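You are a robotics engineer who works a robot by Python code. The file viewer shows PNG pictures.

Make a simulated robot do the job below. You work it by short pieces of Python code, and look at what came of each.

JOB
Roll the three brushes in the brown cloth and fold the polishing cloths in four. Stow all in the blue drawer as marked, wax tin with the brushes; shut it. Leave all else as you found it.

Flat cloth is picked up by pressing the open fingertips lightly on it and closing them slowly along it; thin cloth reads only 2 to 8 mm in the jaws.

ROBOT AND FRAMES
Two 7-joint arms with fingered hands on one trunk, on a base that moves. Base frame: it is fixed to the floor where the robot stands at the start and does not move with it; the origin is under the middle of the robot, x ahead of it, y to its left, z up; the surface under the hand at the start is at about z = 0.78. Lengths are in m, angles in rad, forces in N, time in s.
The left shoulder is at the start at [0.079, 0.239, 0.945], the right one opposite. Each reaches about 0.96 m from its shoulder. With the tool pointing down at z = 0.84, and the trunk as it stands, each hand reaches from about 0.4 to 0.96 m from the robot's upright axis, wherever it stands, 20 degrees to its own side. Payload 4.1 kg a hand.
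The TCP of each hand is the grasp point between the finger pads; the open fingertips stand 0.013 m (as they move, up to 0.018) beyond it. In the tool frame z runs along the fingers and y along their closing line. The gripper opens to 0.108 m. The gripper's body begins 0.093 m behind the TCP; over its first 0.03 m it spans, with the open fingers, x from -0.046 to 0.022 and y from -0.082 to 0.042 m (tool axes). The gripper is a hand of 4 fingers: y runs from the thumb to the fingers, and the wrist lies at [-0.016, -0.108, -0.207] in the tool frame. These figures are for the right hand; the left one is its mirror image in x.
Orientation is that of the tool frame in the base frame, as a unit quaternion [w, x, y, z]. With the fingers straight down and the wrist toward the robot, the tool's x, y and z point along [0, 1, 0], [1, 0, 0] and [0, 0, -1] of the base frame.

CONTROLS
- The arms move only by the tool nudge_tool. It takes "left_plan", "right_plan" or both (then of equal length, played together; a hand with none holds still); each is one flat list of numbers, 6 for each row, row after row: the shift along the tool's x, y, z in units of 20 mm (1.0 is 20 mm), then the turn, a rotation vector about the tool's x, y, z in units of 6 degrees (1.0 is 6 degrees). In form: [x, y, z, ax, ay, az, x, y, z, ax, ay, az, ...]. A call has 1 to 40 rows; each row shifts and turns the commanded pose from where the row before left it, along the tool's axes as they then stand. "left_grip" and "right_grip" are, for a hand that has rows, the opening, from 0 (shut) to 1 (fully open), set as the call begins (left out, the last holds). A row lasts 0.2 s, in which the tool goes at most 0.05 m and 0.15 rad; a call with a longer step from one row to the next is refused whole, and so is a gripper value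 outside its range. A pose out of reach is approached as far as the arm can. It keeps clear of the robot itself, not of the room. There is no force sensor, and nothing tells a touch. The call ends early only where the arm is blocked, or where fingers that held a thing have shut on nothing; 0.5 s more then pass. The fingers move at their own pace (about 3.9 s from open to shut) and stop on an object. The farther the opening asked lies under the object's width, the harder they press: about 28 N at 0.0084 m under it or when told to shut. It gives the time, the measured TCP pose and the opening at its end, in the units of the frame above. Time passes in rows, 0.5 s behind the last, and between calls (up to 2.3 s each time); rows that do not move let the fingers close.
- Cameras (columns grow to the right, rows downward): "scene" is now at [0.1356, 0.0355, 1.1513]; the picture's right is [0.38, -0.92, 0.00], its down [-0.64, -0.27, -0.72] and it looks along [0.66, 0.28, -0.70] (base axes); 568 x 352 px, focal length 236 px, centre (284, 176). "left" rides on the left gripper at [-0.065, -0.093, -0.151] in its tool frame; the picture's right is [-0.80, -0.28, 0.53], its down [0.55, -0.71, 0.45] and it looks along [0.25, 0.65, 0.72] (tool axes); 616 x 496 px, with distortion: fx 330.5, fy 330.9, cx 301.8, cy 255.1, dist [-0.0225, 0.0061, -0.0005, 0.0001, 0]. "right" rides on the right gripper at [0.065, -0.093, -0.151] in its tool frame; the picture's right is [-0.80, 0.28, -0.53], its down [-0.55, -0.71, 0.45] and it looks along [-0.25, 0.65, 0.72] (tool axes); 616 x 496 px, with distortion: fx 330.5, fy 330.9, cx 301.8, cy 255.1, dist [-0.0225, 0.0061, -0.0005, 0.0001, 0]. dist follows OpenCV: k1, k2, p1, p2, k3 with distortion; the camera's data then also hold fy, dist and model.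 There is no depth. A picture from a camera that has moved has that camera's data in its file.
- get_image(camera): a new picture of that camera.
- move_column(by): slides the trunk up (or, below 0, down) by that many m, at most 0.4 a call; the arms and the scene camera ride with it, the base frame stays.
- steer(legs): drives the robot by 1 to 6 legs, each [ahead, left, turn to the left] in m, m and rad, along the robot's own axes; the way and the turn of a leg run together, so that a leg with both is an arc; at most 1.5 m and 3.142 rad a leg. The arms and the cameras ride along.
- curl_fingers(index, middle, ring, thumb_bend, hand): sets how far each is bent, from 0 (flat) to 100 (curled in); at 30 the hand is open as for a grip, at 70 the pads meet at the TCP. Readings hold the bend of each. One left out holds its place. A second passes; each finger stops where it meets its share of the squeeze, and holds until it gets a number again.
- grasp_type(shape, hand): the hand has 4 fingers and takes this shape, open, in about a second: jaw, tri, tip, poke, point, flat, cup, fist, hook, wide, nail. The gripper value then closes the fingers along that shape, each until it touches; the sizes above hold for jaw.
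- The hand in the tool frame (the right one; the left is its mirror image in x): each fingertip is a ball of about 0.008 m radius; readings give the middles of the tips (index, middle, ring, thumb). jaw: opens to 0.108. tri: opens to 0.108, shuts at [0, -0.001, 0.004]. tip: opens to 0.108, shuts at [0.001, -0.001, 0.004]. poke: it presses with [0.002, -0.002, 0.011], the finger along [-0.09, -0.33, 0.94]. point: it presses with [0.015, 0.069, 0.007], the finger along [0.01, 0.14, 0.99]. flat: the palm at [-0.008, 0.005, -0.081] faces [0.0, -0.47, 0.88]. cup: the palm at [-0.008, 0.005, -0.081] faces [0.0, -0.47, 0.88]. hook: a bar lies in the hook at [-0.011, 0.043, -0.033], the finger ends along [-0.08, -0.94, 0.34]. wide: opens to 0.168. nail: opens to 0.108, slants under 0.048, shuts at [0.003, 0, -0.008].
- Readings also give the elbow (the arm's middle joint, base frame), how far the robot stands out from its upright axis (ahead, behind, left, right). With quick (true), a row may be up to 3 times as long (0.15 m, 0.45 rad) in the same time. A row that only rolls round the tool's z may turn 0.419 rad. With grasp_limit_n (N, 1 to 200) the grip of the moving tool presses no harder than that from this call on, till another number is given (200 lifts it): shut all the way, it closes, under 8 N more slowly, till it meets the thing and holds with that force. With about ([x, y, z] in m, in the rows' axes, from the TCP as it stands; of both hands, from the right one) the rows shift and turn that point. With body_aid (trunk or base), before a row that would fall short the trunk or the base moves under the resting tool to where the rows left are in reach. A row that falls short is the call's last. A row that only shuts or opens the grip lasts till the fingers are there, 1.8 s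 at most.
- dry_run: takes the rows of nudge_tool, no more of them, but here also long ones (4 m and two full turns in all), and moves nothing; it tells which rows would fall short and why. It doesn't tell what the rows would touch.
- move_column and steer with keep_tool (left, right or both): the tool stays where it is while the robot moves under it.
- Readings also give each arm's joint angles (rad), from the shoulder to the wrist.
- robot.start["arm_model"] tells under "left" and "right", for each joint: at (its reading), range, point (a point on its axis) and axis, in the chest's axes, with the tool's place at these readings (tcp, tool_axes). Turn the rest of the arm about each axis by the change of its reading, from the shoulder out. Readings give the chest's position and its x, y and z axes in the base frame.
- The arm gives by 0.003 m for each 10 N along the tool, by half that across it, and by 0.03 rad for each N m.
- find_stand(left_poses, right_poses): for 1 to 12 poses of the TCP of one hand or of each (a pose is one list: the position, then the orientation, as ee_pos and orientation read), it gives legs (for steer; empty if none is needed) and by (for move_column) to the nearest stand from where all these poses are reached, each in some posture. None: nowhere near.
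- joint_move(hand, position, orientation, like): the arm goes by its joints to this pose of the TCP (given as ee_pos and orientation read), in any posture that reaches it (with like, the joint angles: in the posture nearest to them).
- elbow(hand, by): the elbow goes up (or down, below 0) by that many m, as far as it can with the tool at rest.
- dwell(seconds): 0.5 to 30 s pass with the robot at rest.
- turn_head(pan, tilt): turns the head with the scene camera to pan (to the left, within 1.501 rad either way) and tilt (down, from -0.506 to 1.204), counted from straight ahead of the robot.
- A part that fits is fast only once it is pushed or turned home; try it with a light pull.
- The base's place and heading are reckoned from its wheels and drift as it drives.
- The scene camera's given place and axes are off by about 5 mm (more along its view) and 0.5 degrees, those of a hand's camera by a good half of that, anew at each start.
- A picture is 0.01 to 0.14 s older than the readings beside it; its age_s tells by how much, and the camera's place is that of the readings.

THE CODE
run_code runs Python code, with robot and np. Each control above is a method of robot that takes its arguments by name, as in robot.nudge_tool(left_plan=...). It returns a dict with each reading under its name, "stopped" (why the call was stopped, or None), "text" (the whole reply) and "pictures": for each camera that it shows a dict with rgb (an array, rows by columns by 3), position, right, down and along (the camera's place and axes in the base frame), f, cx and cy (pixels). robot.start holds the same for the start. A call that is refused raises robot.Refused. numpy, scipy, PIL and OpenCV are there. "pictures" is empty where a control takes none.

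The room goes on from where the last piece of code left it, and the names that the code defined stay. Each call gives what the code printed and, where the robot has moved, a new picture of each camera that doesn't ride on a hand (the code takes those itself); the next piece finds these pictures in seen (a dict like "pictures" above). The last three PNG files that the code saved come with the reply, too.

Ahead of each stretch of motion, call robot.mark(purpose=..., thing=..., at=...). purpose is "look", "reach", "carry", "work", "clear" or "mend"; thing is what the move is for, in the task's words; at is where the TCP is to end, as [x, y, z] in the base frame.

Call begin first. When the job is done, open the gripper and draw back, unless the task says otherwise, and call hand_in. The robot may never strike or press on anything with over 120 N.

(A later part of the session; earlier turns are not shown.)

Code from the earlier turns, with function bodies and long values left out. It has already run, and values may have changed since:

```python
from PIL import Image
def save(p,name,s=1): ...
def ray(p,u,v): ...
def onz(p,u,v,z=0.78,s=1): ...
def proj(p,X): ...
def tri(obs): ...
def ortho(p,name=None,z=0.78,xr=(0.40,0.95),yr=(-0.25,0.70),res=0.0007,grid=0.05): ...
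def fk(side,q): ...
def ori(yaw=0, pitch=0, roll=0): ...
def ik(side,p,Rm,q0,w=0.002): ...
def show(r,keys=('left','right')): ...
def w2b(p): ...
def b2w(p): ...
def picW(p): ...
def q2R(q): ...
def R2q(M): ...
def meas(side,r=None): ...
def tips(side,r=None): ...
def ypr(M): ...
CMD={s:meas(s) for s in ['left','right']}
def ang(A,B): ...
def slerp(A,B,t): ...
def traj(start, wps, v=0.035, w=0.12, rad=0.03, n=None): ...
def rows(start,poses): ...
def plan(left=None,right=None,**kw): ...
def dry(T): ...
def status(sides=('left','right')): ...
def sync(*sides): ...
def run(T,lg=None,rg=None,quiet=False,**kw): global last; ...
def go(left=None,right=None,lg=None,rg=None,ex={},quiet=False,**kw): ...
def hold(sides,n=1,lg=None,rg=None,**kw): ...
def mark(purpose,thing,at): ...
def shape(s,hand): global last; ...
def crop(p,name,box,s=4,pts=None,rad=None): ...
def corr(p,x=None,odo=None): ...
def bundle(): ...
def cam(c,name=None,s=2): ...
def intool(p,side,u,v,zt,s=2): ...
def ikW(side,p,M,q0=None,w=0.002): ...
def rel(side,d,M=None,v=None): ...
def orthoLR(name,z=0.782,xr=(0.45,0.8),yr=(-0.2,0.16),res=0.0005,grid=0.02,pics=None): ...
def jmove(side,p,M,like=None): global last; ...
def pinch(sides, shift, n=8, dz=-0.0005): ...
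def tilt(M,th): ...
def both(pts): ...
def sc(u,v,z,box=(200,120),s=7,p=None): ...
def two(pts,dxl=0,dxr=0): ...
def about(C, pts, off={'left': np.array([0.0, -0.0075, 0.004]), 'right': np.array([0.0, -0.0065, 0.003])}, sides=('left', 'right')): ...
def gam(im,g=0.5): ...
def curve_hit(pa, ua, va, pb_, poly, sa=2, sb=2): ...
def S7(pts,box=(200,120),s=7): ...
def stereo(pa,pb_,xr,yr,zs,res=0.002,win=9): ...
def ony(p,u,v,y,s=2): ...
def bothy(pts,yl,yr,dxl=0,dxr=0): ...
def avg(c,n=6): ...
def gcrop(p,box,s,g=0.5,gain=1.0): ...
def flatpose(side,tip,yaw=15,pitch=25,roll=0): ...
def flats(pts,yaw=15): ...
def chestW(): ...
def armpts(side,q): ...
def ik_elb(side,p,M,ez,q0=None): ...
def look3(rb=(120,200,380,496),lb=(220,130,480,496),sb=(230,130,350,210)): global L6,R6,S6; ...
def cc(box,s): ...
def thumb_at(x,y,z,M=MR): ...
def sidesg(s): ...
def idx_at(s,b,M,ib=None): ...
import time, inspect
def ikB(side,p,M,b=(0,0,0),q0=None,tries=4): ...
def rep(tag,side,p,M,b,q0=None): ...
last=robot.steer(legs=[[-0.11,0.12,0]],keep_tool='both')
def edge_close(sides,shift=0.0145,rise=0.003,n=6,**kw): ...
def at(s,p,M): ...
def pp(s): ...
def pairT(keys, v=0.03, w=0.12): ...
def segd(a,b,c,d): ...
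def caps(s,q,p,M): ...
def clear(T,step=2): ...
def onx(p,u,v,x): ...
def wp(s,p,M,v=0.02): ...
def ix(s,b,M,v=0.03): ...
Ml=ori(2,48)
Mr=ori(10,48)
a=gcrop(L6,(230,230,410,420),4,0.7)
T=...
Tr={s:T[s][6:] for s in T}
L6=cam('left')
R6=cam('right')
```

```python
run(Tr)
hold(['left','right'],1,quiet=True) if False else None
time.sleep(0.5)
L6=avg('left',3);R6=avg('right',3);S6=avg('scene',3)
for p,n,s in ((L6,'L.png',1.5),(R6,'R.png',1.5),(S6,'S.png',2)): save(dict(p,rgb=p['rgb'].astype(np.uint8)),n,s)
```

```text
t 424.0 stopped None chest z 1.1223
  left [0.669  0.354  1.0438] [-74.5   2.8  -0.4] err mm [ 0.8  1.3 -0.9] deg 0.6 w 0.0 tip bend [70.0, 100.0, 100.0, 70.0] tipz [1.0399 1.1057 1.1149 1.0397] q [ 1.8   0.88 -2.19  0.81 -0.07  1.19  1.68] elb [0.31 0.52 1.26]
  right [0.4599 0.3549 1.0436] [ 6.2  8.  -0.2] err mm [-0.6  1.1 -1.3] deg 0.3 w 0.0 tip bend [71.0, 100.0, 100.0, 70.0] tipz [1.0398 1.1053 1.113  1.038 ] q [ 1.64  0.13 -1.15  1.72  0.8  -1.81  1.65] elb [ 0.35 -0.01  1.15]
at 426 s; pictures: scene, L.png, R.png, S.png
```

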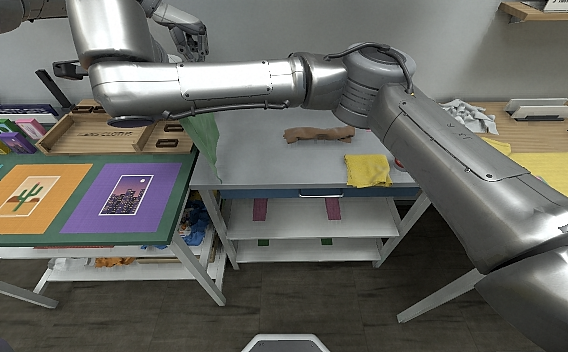

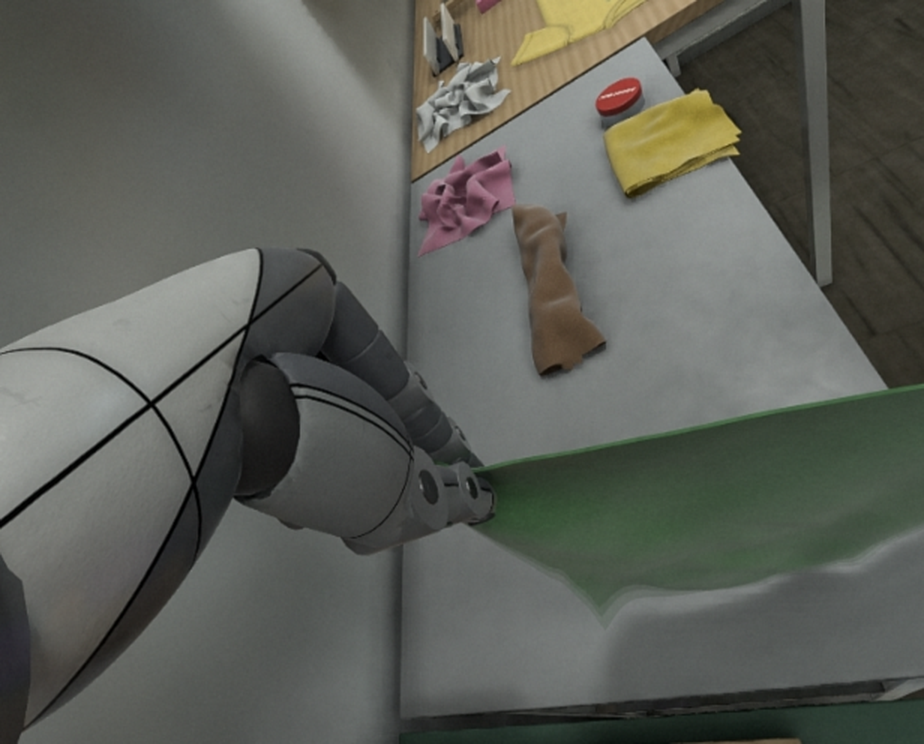

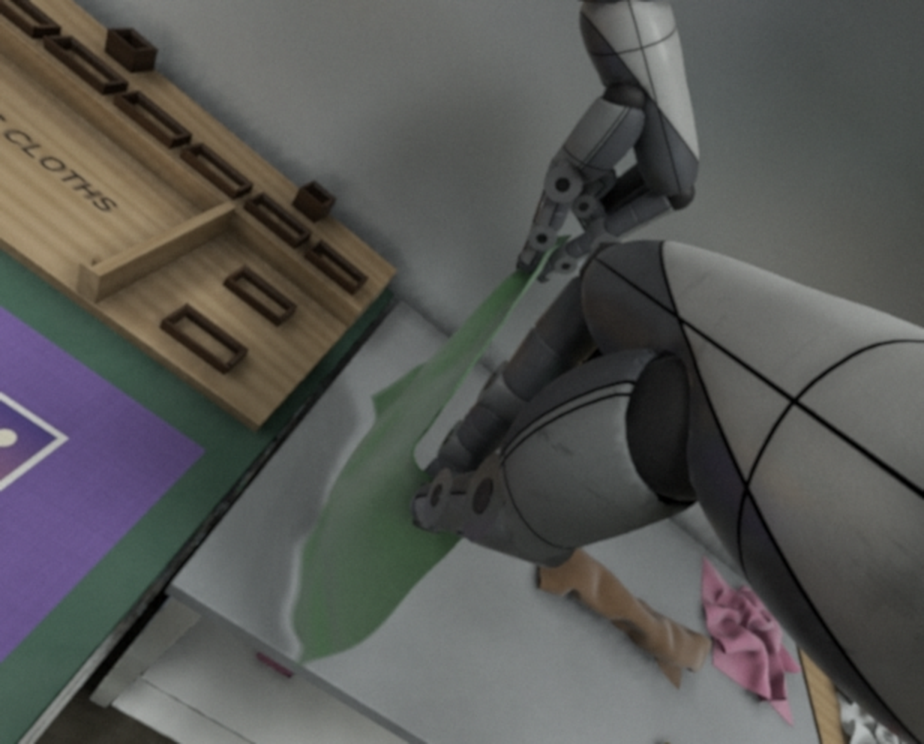

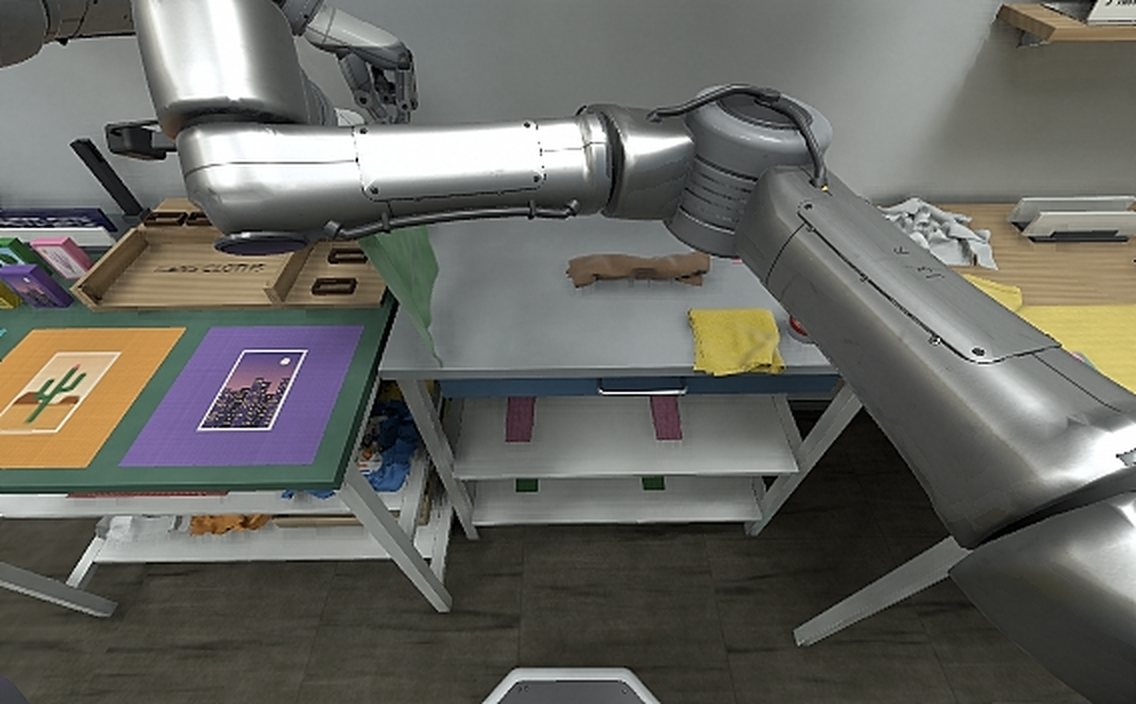

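```python
L6=avg('left',3);R6=avg('right',3);S6=avg('scene',4)
Image.fromarray(gcrop(S6,(170,100,250,200),9,0.8)).save('c.png')
Image.fromarray(gcrop(R6,(170,230,330,470),4,0.8)).save('b.png')
Image.fromarray(gcrop(L6,(300,230,616,450),3,0.8)).save('a.png')
print('near',tri([(S6,441,364,2),(R6,300,662,1.5)]),'far',tri([(L6,605,622,1.5),(R6,372,396,1.5)]))
```

```text
near (array([0.4617, 0.3125, 0.7992]), [0.0003, 0.0003]) far (array([0.6951, 0.3724, 0.8107]), [0.0043, 0.0043])
at 426 s; pictures: c.png, b.png, a.png
```

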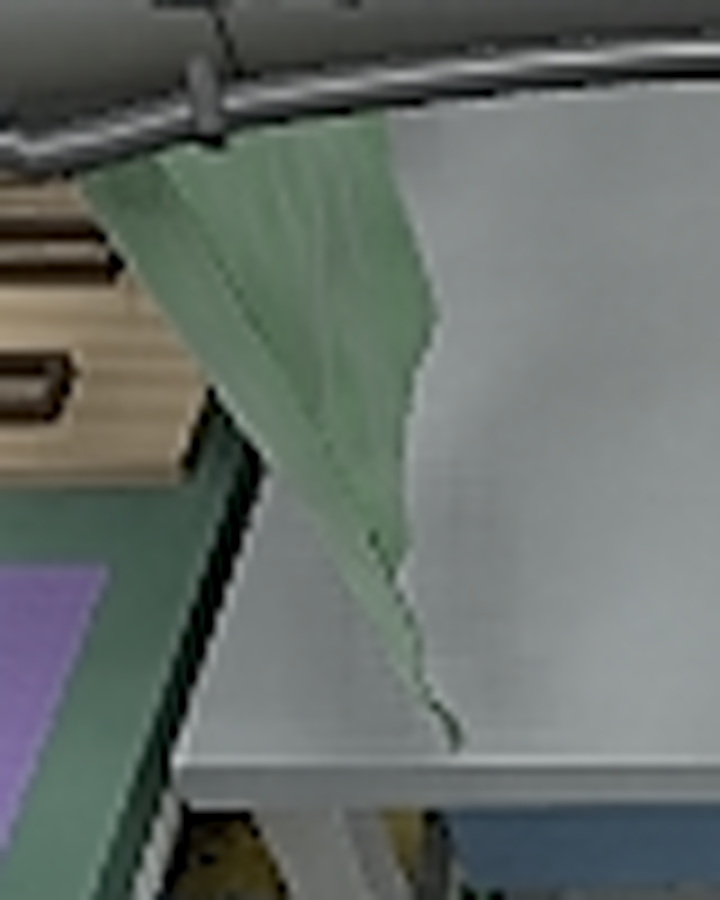

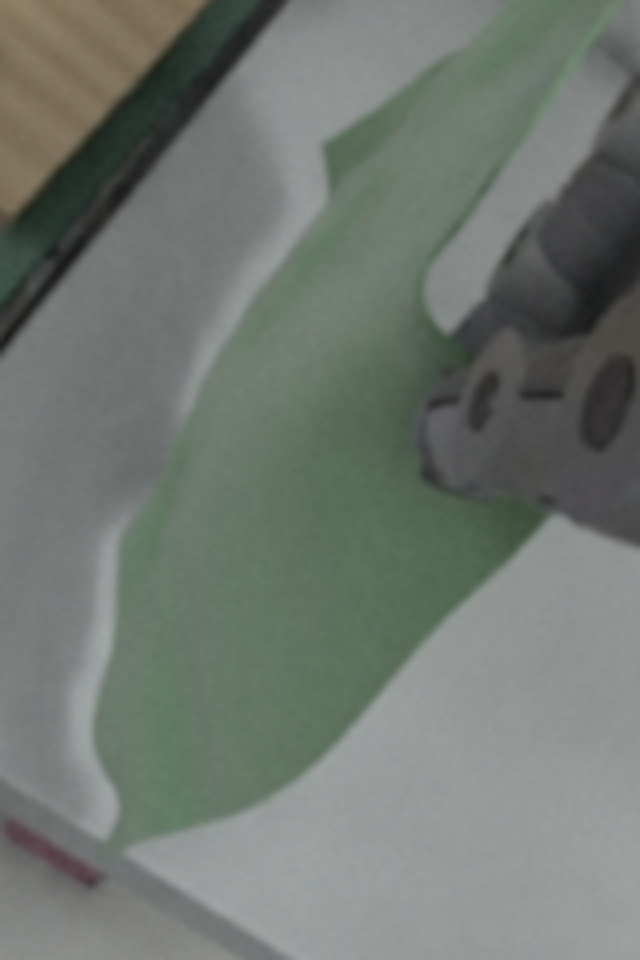

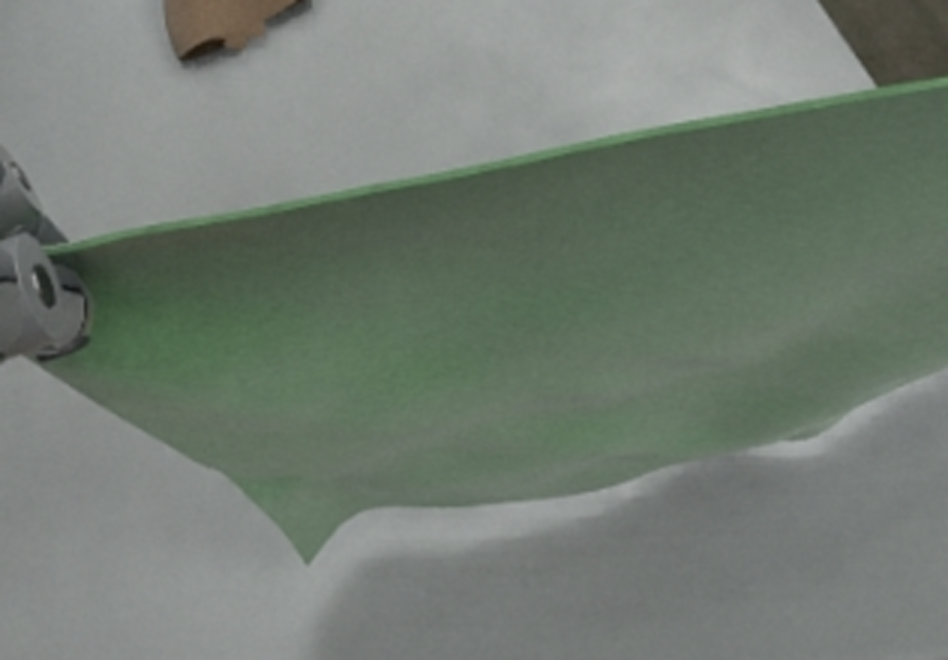

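```python
T=pairT([((0.556,0.358,1.028),0,0.208,None,None,0.012),((0.555,0.328,1.013),0,0.208,None,None,0.015),((0.555,0.278,0.99),0,0.208,None,ori(4,10),0.018)])
dry(T)
mark('work','green polishing cloth',T['left'][-1][0])
run(T)
L6=cam('left','L.png',1.5);R6=cam('right','R.png',1.5);S6=avg('scene',3)
```

```text
DRY 7 rows: every row is in reach
left fingertips at the last pose, as now bent (base frame): [[0.724, 0.528, 0.99], [0.731, 0.54, 1.057], [0.747, 0.549, 1.065], [0.721, 0.538, 0.99]]
right fingertips at the last pose, as now bent (base frame): [[0.518, 0.518, 0.991], [0.504, 0.504, 1.056], [0.504, 0.487, 1.064], [0.508, 0.516, 0.989]]
t 428.7 stopped None chest z 1.1206
  left [0.6628 0.2753 0.9936] [-74.5   2.7  -0.4] err mm [ 1.7 -0.5 -1.1] deg 0.7 w 0.0 tip bend [70.0, 100.0, 100.0, 70.0] tipz [0.9897 1.0556 1.0647 0.9896] q [ 1.79  0.82 -2.15  0.96 -0.1   0.98  1.74] elb [0.33 0.5  1.25]
  right [0.4537 0.2767 0.9951] [ 4.2  9.8 -0.1] err mm [0.4 0.1 0.1] deg 0.3 w 0.0 tip bend [71.0, 100.0, 100.0, 70.0] tipz [0.9914 1.0564 1.064  0.9893] q [ 1.59  0.33 -1.31  2.    0.79 -1.78  1.83] elb [ 0.37 -0.09  1.15]
at 429 s; pictures: scene, L.png, R.png
```

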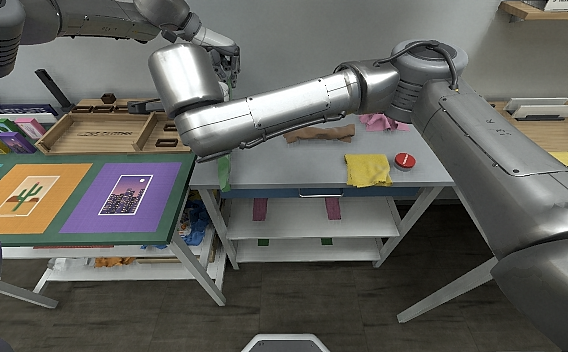

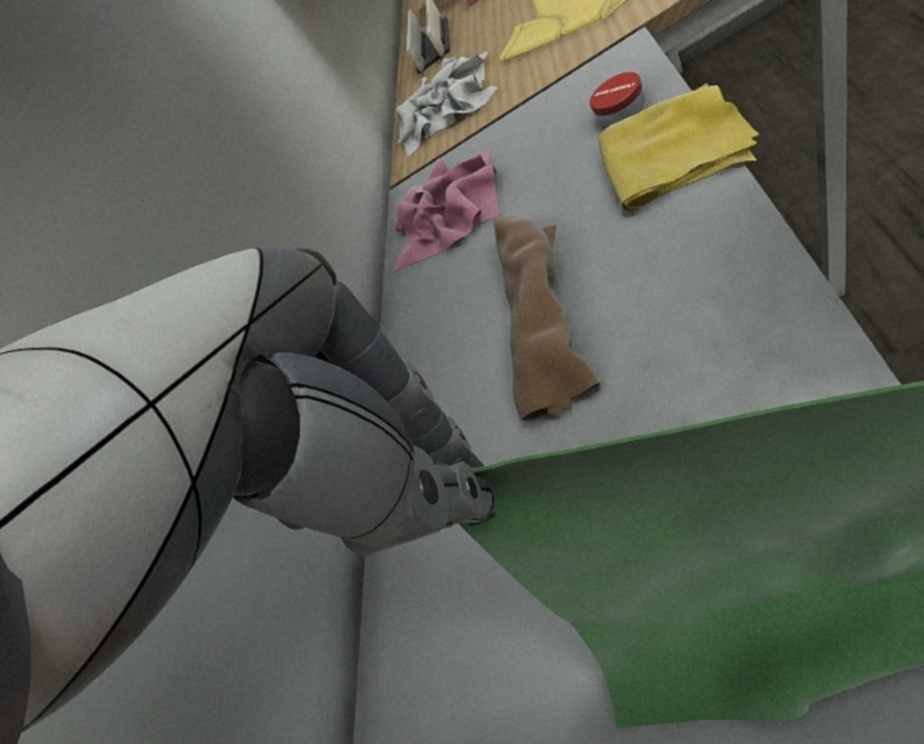

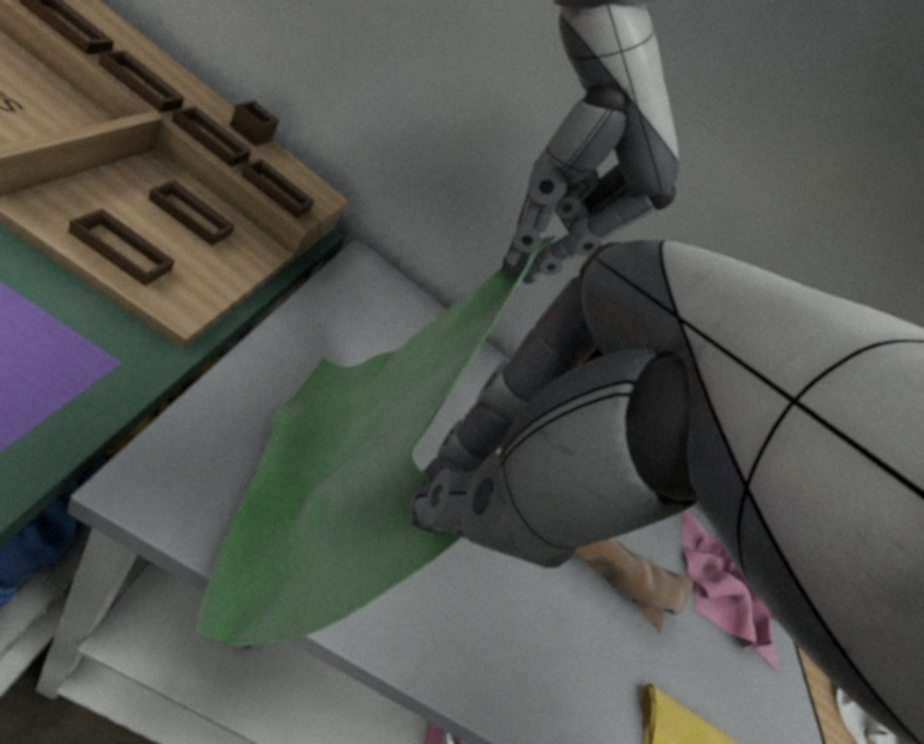

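```python
print('far',onz(L6,617,727,0.783,1.5).round(3),onz(R6,322,358,0.783,1.5).round(3),'mid',onz(R6,240,505,0.783,1.5).round(3),onz(R6,210,578,0.783,1.5).round(3),'near',tri([(R6,198,632,1.5),(S6,221,191,1)]))
T=pairT([((0.555,0.222,0.945),0,0.208,None,None,0.02),((0.555,0.162,0.888),0,0.208,ori(-78,5),ori(0,14),0.02)])
dry(T)
mark('work','green polishing cloth',T['left'][-1][0])
run(T)
L6=avg('left',3);R6=avg('right',3);S6=avg('scene',4)
save(dict(R6,rgb=R6['rgb'].astype(np.uint8)),'R.png',1.5)
ims=[ortho(p,None,z=0.783,xr=(0.40,0.76),yr=(0.08,0.40),res=0.0007,grid=0.02) for p in (L6,R6,S6)]
Image.fromarray(np.hstack(ims)).save('o.png')
```

```text
far [0.688 0.351 0.783] [0.684 0.352 0.783] mid [0.517 0.331 0.783] [0.466 0.319 0.783] near (array([0.4363, 0.3076, 0.7865]), [0.0005, 0.0005])
DRY 8 rows: every row is in reach
left fingertips at the last pose, as now bent (base frame): [[0.733, 0.412, 0.888], [0.741, 0.427, 0.955], [0.757, 0.434, 0.962], [0.731, 0.423, 0.887]]
right fingertips at the last pose, as now bent (base frame): [[0.528, 0.402, 0.89], [0.508, 0.388, 0.953], [0.507, 0.371, 0.961], [0.519, 0.4, 0.887]]
t 431.8 stopped None chest z 1.1223
  left [0.6628 0.16   0.8916] [-77.8   4.7  -0.4] err mm [ 1.8  0.2 -1.1] deg 0.5 w 0.0 tip bend [70.0, 100.0, 100.0, 70.0] tipz [0.8879 0.9533 0.9624 0.8873] q [ 1.65  0.6  -2.08  0.91 -0.07  0.81  1.7 ] elb [0.36 0.43 1.18]
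  right [0.4536 0.1606 0.8926] [ 0.2 13.9 -0.2] err mm [ 0.8  0.1 -0.5] deg 0.3 w 0.0 tip bend [71.0, 100.0, 100.0, 70.0] tipz [0.8891 0.9528 0.9602 0.8863] q [ 1.36  0.54 -1.52  2.22  0.47 -1.77  1.95] elb [ 0.35 -0.19  1.08]
at 432 s; pictures: scene, R.png, o.png
```

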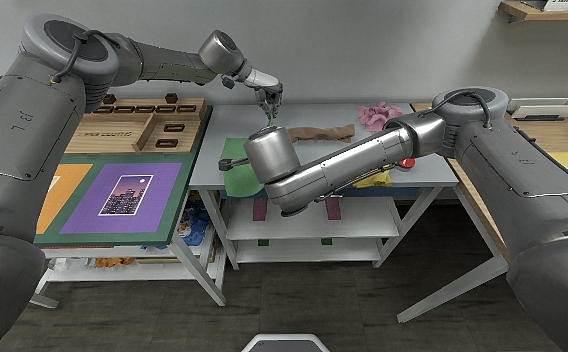

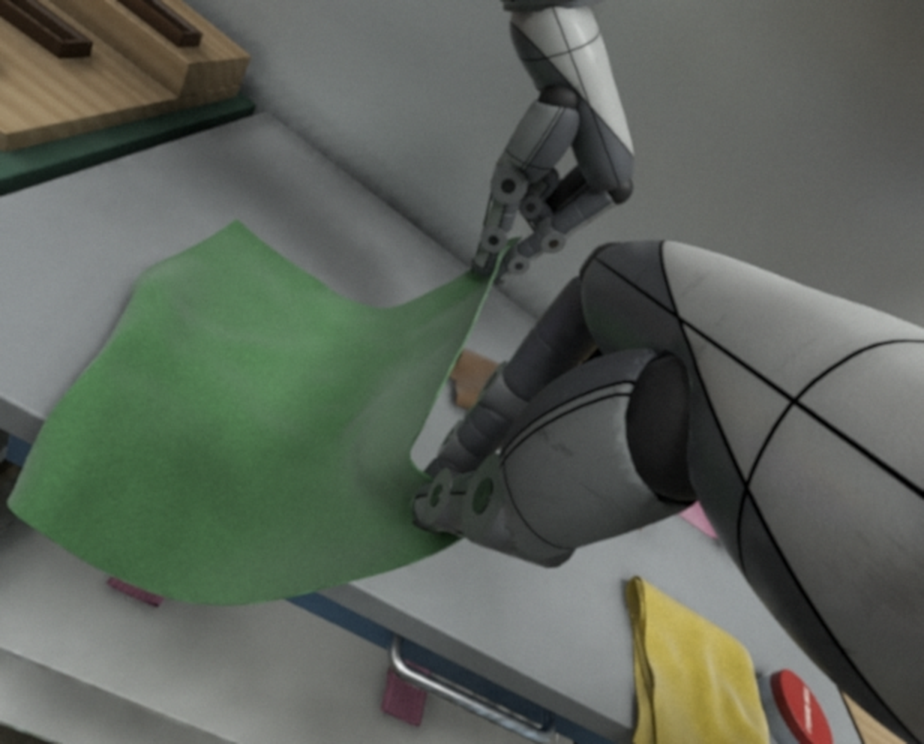

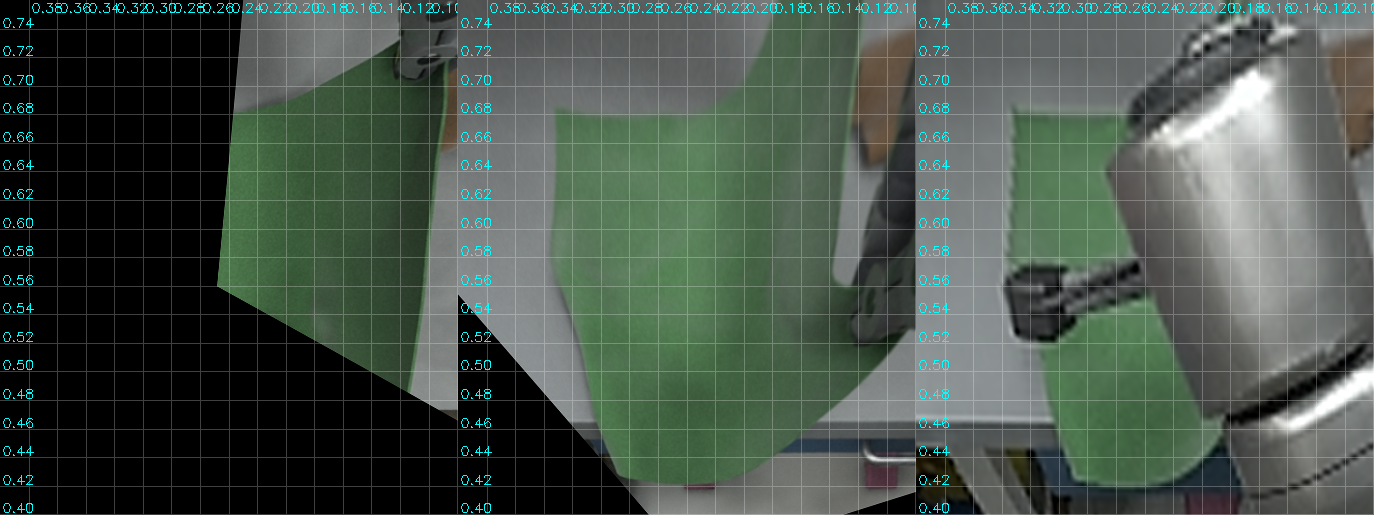

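```python
T=pairT([((0.572,0.147,0.89),-7,0.208,ori(-76,5),ori(0,14),0.010)])
dry(T);run(T)
L6=avg('left',3);R6=avg('right',3);S6=avg('scene',4)
save(dict(R6,rgb=R6['rgb'].astype(np.uint8)),'R.png',1.5)
ims=[ortho(p,None,z=0.783,xr=(0.40,0.76),yr=(0.08,0.40),res=0.0007,grid=0.02) for p in (L6,R6,S6)]
Image.fromarray(np.hstack(ims)).save('o.png')
```

```text
DRY 4 rows: every row is in reach
left fingertips at the last pose, as now bent (base frame): [[0.752, 0.386, 0.89], [0.759, 0.401, 0.956], [0.775, 0.409, 0.964], [0.749, 0.397, 0.889]]
right fingertips at the last pose, as now bent (base frame): [[0.546, 0.401, 0.892], [0.526, 0.388, 0.955], [0.525, 0.37, 0.963], [0.537, 0.399, 0.889]]
t 433.3 stopped None chest z 1.1223
  left [0.6783 0.1324 0.8937] [-75.9   4.8  -0.2] err mm [ 1.   0.2 -1. ] deg 0.3 w 0.0 tip bend [70.0, 100.0, 100.0, 70.0] tipz [0.89   0.9554 0.9645 0.8894] q [ 1.64  0.51 -2.1   0.8  -0.05  0.83  1.74] elb [0.36 0.4  1.17]
  right [0.4716 0.158  0.8948] [ 0.2 13.9 -0.2] err mm [ 1.  -0.2 -0.3] deg 0.3 w 0.0 tip bend [71.0, 100.0, 100.0, 70.0] tipz [0.8913 0.955  0.9624 0.8885] q [ 1.36  0.56 -1.51  2.18  0.47 -1.73  1.91] elb [ 0.35 -0.2   1.09]
at 433 s; pictures: scene, R.png, o.png
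```

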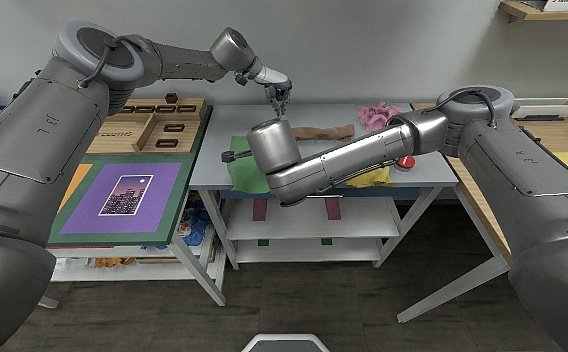

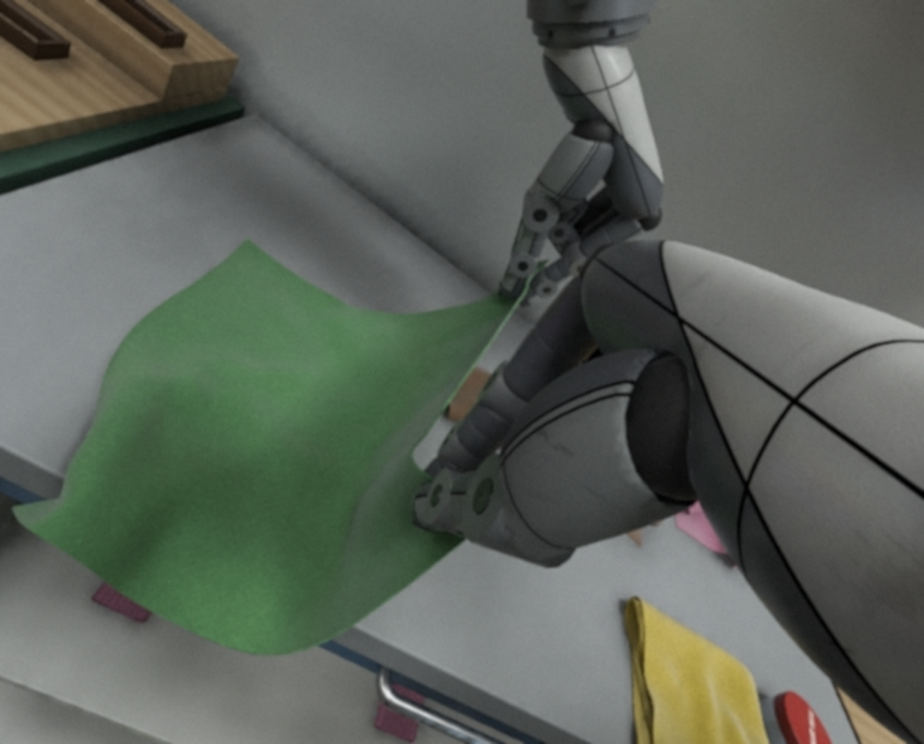

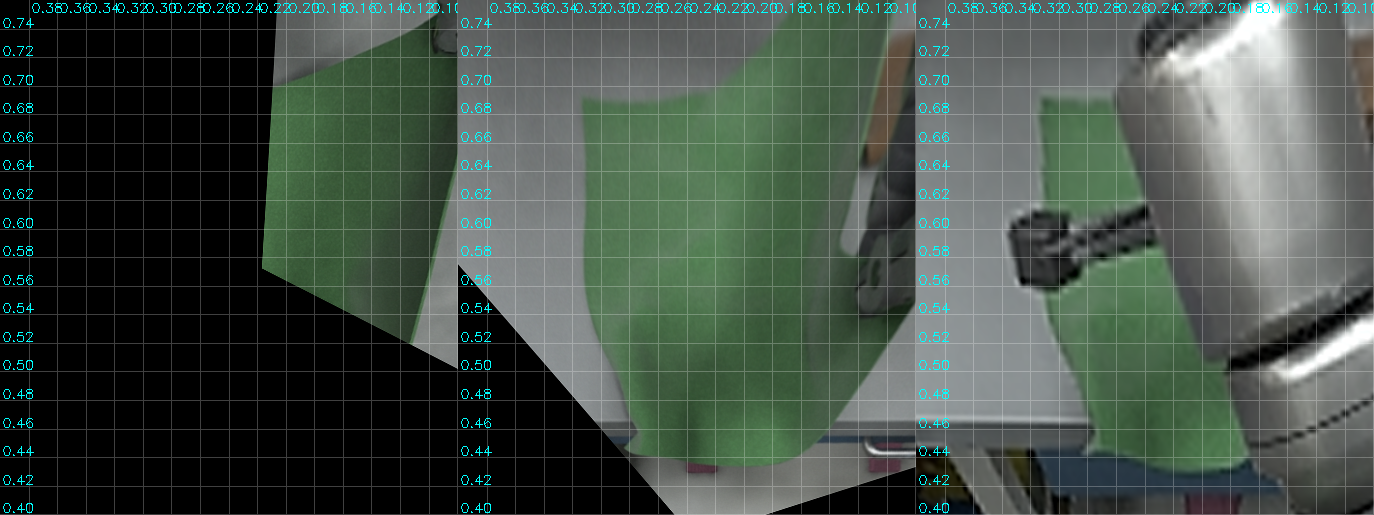

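```python
T=pairT([((0.569,0.195,0.882),-3,0.208,None,ori(-4,16),0.018),((0.566,0.252,0.842),-1,0.209,ori(-78,8),ori(-12,19),0.016),((0.564,0.293,0.802),0,0.210,ori(-80,10),ori(-18,20),0.012)])
dry(T)
mark('work','green polishing cloth',T['left'][-1][0])
run(T)
L6=avg('left',3);R6=avg('right',3);S6=avg('scene',4)
save(dict(R6,rgb=R6['rgb'].astype(np.uint8)),'R.png',1.5);save(dict(L6,rgb=L6['rgb'].astype(np.uint8)),'L.png',1.5)
ims=[ortho(p,None,z=0.785,xr=(0.40,0.76),yr=(0.08,0.40),res=0.0007,grid=0.02) for p in (L6,R6,S6)]
Image.fromarray(np.hstack(ims)).save('o.png')
```

```text
DRY 13 rows: every row is in reach
left fingertips at the last pose, as now bent (base frame): [[0.731, 0.544, 0.803], [0.737, 0.563, 0.868], [0.754, 0.571, 0.875], [0.729, 0.554, 0.801]]
right fingertips at the last pose, as now bent (base frame): [[0.524, 0.532, 0.804], [0.495, 0.526, 0.865], [0.487, 0.511, 0.872], [0.515, 0.533, 0.8]]
t 436.6 stopped None chest z 1.1213
  left [0.6717 0.2918 0.8055] [-79.5  10.   -0.1] err mm [ 0.9  0.6 -1.5] deg 0.5 w 0.0 tip bend [70.0, 100.0, 100.0, 70.0] tipz [0.8025 0.8664 0.8751 0.8006] q [ 1.4   0.69 -2.02  0.73  0.03  0.98  1.36] elb [0.34 0.49 1.1 ]
  right [0.4597 0.2912 0.8067] [-17.2  19.9  -0.4] err mm [-0.  -0.  -0.6] deg 0.8 w 0.0 tip bend [71.0, 100.0, 100.0, 70.0] tipz [0.8029 0.8647 0.8717 0.7997] q [ 1.42  0.03 -1.7   1.67  0.56 -1.9   2.28] elb [ 0.34 -0.    1.05]
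at 438 s; pictures: scene, R.png, L.png, o.png
```

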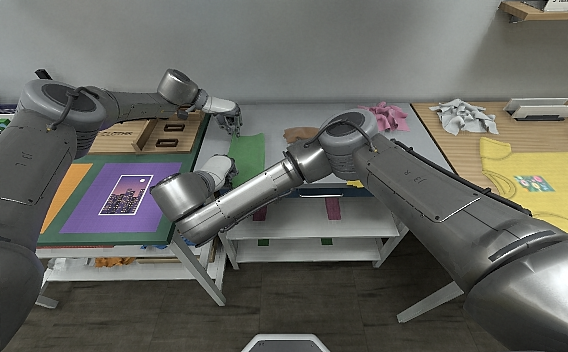

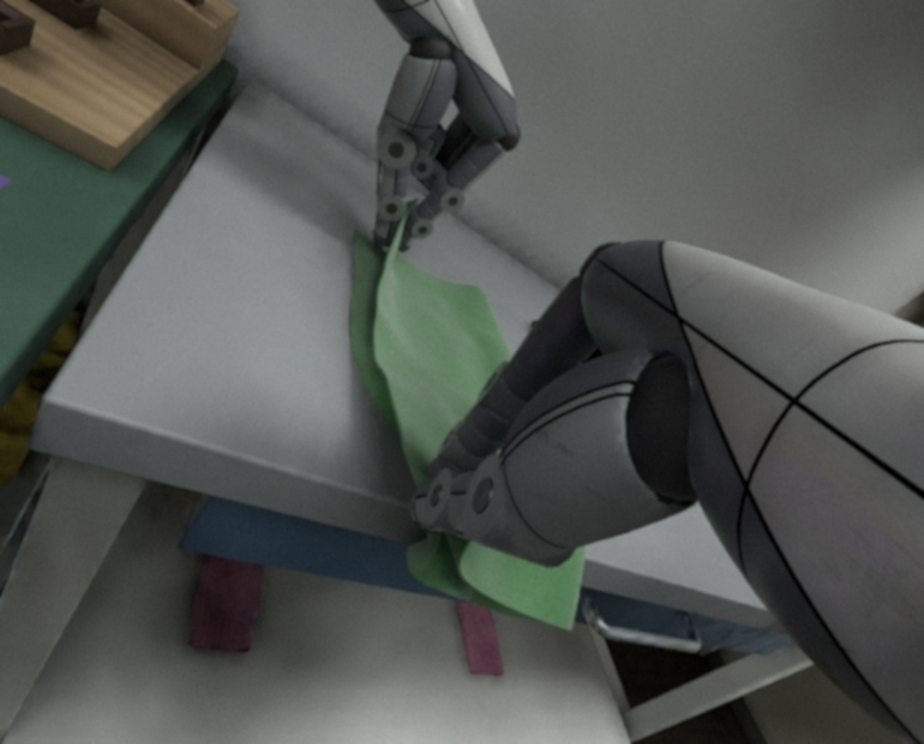

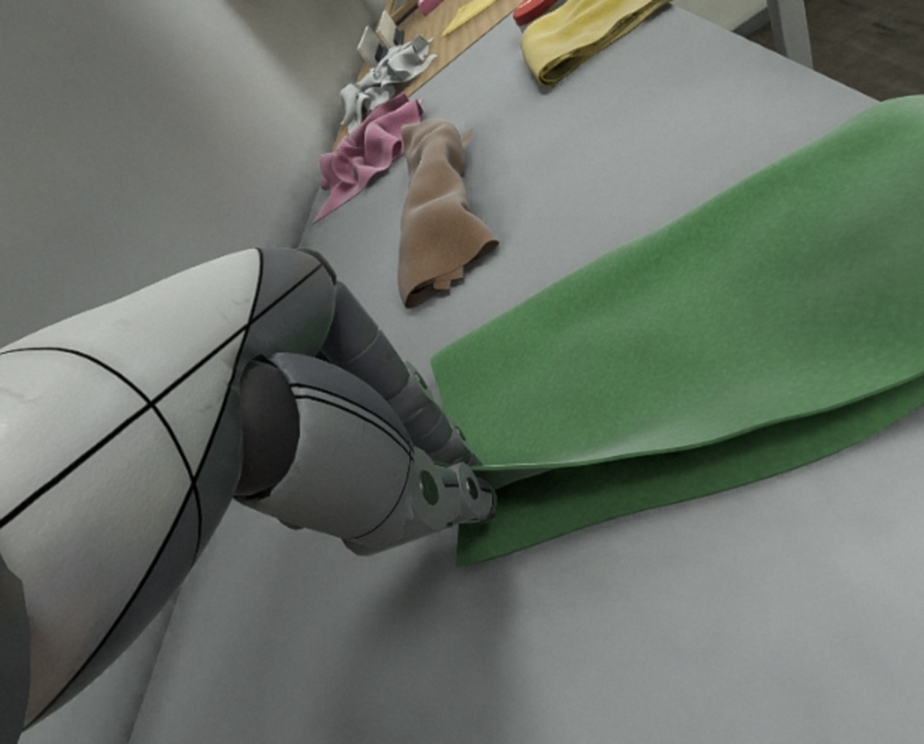

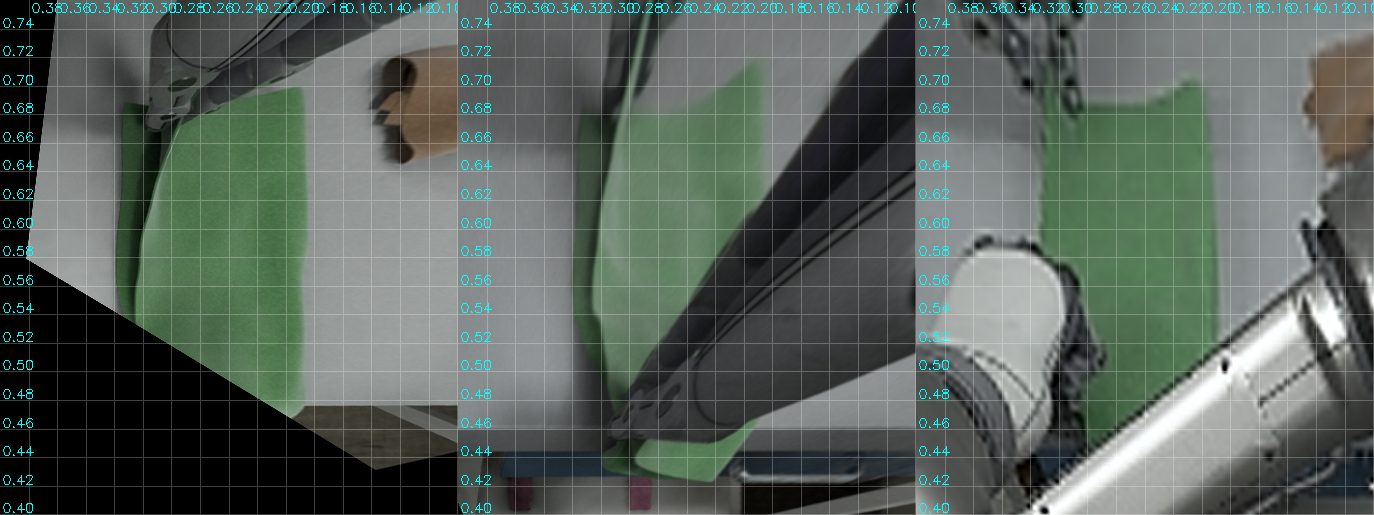

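```python
mark('clear','green polishing cloth',CMD['left'][0]+[0,0,0.05])
T=plan(left=[rel('left',(0,0.004,0.008))],right=[rel('right',(-0.006,0,0.004))],n=7)
run(T,lg=0.35,rg=0.42,quiet=True)
mark('reach','green polishing cloth',(0.405,0.245,0.815))
T=plan(left=[rel('left',(0,0.003,0.025)),((0.63,0.29,0.865),ori(-80,0))],right=[rel('right',(-0.015,-0.005,0.012)),((0.405,0.245,0.812),ori(8,38))])
dry(T);run(T)
L6=avg('left',3);R6=avg('right',3);S6=avg('scene',4)
Image.fromarray(gcrop(R6,(150,190,380,420),4.5,0.7)).save('b.png');save(dict(L6,rgb=L6['rgb'].astype(np.uint8)),'L.png',1.5)
Image.fromarray(gcrop(S6,(205,125,285,210),10,0.8)).save('c.png')
```

```text
DRY 6 rows: every row is in reach
left fingertips at the last pose, as now bent (base frame): [[0.698, 0.518, 0.86], [0.699, 0.55, 0.915], [0.716, 0.559, 0.924], [0.686, 0.572, 0.861]]
right fingertips at the last pose, as now bent (base frame): [[0.496, 0.485, 0.828], [0.438, 0.463, 0.85], [0.434, 0.443, 0.854], [0.449, 0.471, 0.79]]
t 441.4 stopped None chest z 1.123
  left [0.6306 0.2912 0.8639] [-79.4  -0.   -0.3] err mm [ 0.6  1.2 -1.1] deg 0.7 w 0.0403 tip bend [55.0, 93.0, 95.0, 55.0] tipz [0.8601 0.9147 0.9232 0.8608] q [ 1.62  0.82 -2.13  1.07 -0.15  0.84  1.58] elb [0.33 0.52 1.19]
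  right [0.4047 0.2445 0.8114] [ 8.6 37.9 -0.2] err mm [-0.3 -0.5 -0.6] deg 0.6 w 0.0474 tip bend [53.0, 93.0, 95.0, 53.0] tipz [0.8268 0.8499 0.8529 0.7894] q [ 1.51  0.16 -2.11  2.05  0.08 -1.91  2.42] elb [ 0.36 -0.05  1.08]
at 441 s; pictures: scene, b.png, L.png, c.png
```

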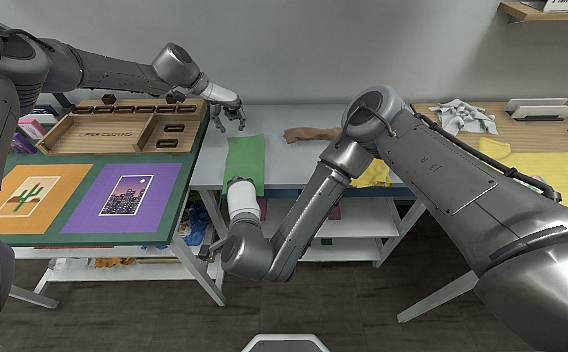

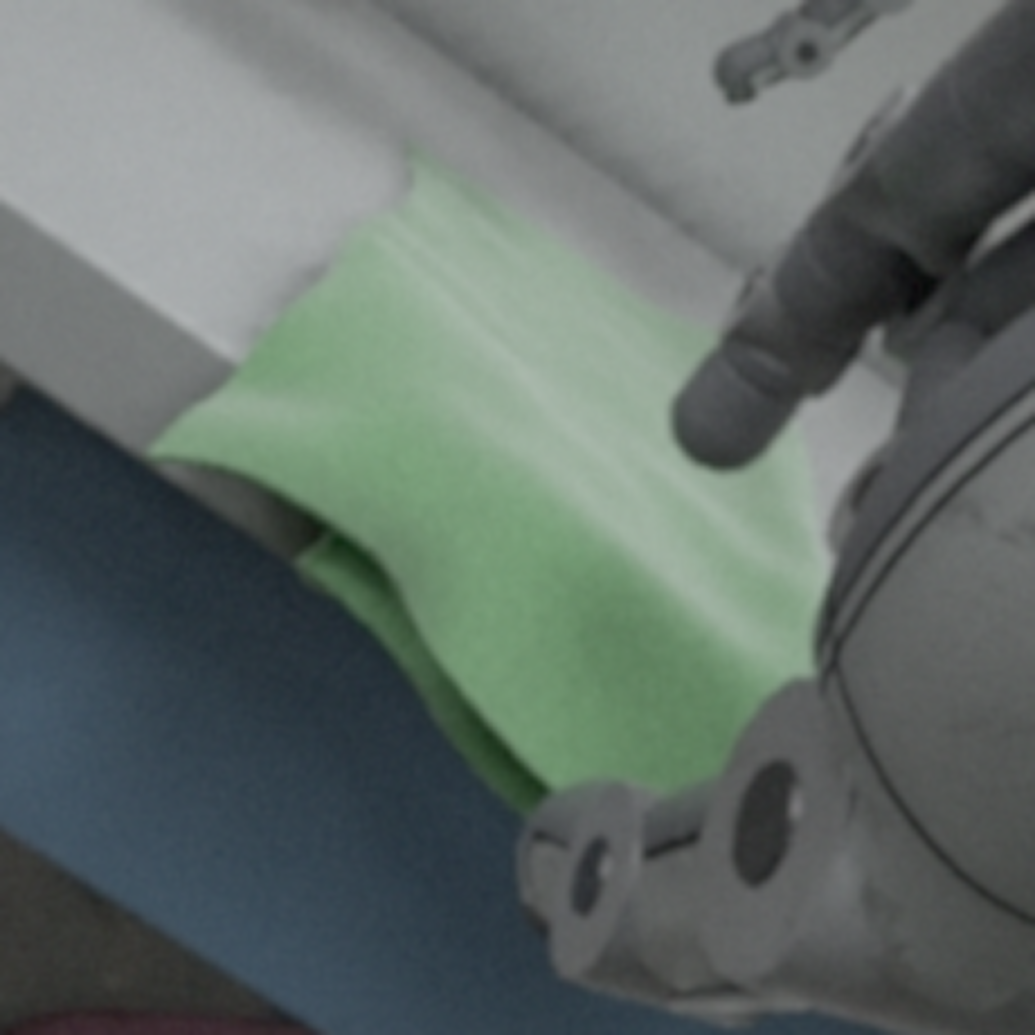

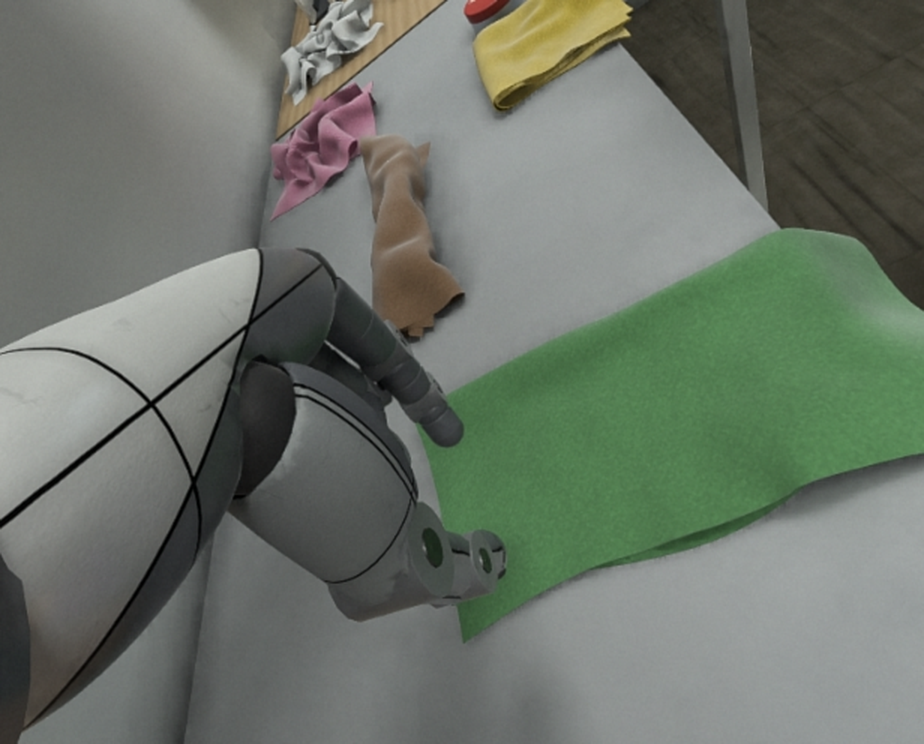

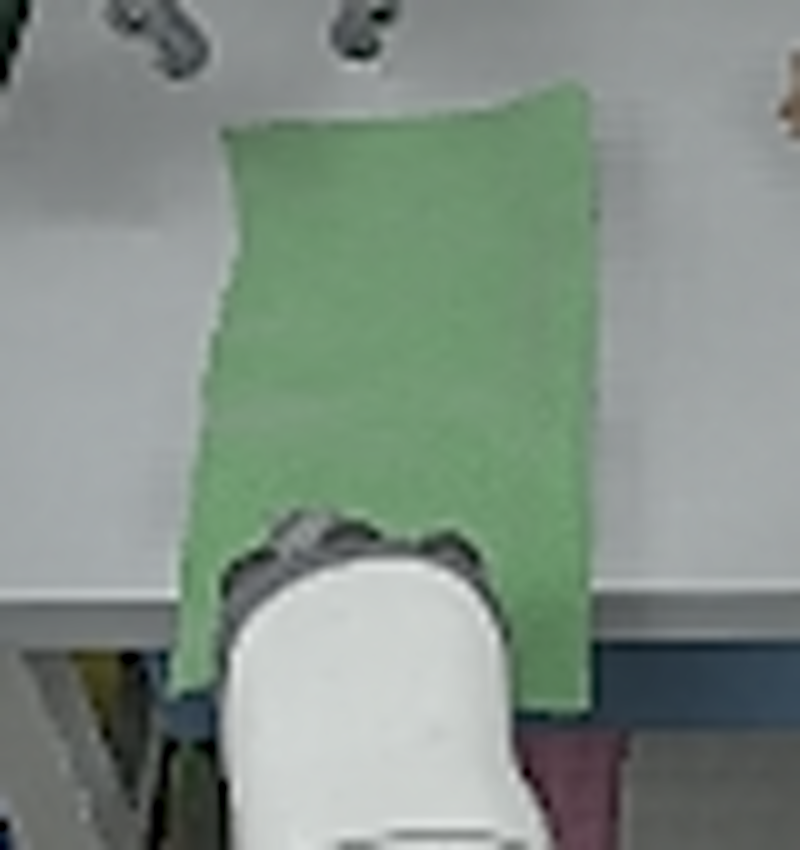

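```python
cb=cc((150,190,380,420),4.5);cs=cc((205,125,285,210),10)
print('top NL',tri([(R6,*cb(145,458),1),(S6,*cs(170,697),1)]))
print('far top corner',onz(L6,465,642,0.785,1.5).round(3),onz(S6,*cs(220,128),0.785).round(3),'far tube',onz(S6,*cs(585,88),0.795).round(3))
for x in (0.435,0.445,0.455):
    print(x,'tube end',onx(S6,*cs(590,712),x).round(3),' top edge',[onx(R6,*cb(u,v),x).round(3) for u,v in [(385,565),(440,665),(550,795)]],'low',[onx(R6,*cb(u,v),x).round(3) for u,v in [(298,567),(420,690),(525,815)]])
```

```text
top NL (array([0.4384, 0.3104, 0.7693]), [0.0003, 0.0003])
far top corner [0.683 0.331 0.785] [0.68  0.329 0.785] far tube [0.688 0.198 0.795]
0.435 tube end [0.435 0.187 0.764]  top edge [array([0.435, 0.274, 0.778]), array([0.435, 0.259, 0.77 ]), array([0.435, 0.234, 0.763])] low [array([0.435, 0.283, 0.77 ]), array([0.435, 0.259, 0.765]), array([0.435, 0.235, 0.758])]
0.445 tube end [0.445 0.188 0.751]  top edge [array([0.445, 0.273, 0.773]), array([0.445, 0.257, 0.765]), array([0.445, 0.232, 0.758])] low [array([0.445, 0.283, 0.765]), array([0.445, 0.257, 0.76 ]), array([0.445, 0.233, 0.752])]
0.455 tube end [0.455 0.189 0.737]  top edge [array([0.455, 0.272, 0.769]), array([0.455, 0.256, 0.76 ]), array([0.455, 0.229, 0.752])] low [array([0.455, 0.283, 0.76 ]), array([0.455, 0.256, 0.755]), array([0.455, 0.23 , 0.747])]
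at 441 s; pictures: none, as the robot has not moved
```

```python
sync('right')
def th_at(s,b,M,g):
    y=-(0.0085+0.054*g);return np.array(b,float)-M@np.array([-0.002 if s=='right' else 0.002,y,0.003])
M3=ori(7,56);g=0.58
mark('reach','green polishing cloth',at('right',(0.453,0.248,0.788),M3))
T=plan(right=[(th_at('right',(0.405,0.243,0.742),M3,g),M3,0.02),(th_at('right',(0.425,0.245,0.737),M3,g),M3,0.015),(th_at('right',(0.456,0.247,0.737),M3,g),M3,0.01)],rad=0.008)
dry(T);run(T,rg=g);print(tips('right')[[0,3]].round(4),last['right_fingertips'])
R6=avg('right',3);Image.fromarray(gcrop(R6,(150,200,400,440),4.2,0.7)).save('b.png')
```

```text
DRY 8 rows: every row is in reach
right fingertips at the last pose, as now bent (base frame): [[0.56, 0.496, 0.796], [0.498, 0.474, 0.797], [0.492, 0.455, 0.799], [0.526, 0.486, 0.745]]
t 443.4 stopped None chest z 1.1216
  right [0.4754 0.2512 0.7717] [ 6.8 56.  -0. ] err mm [-0.  -0.2  0. ] deg 0.2 w 0.0608 tip bend [47.0, 93.0, 95.0, 47.0] tipz [0.8015 0.7974 0.7976 0.7371] q [ 1.16  0.16 -2.02  1.58 -0.44 -1.81  2.21] elb [ 0.32 -0.08  0.96]
[[0.5004 0.2547 0.8015]
 [0.4571 0.2443 0.7371]] [[0.0005, 0.0388, 0.0043], [-0.0088, -0.004, -0.0519], [-0.0266, -0.0086, -0.0592], [-0.0047, -0.0393, 0.0036]]
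at 443 s; pictures: scene, b.png
```

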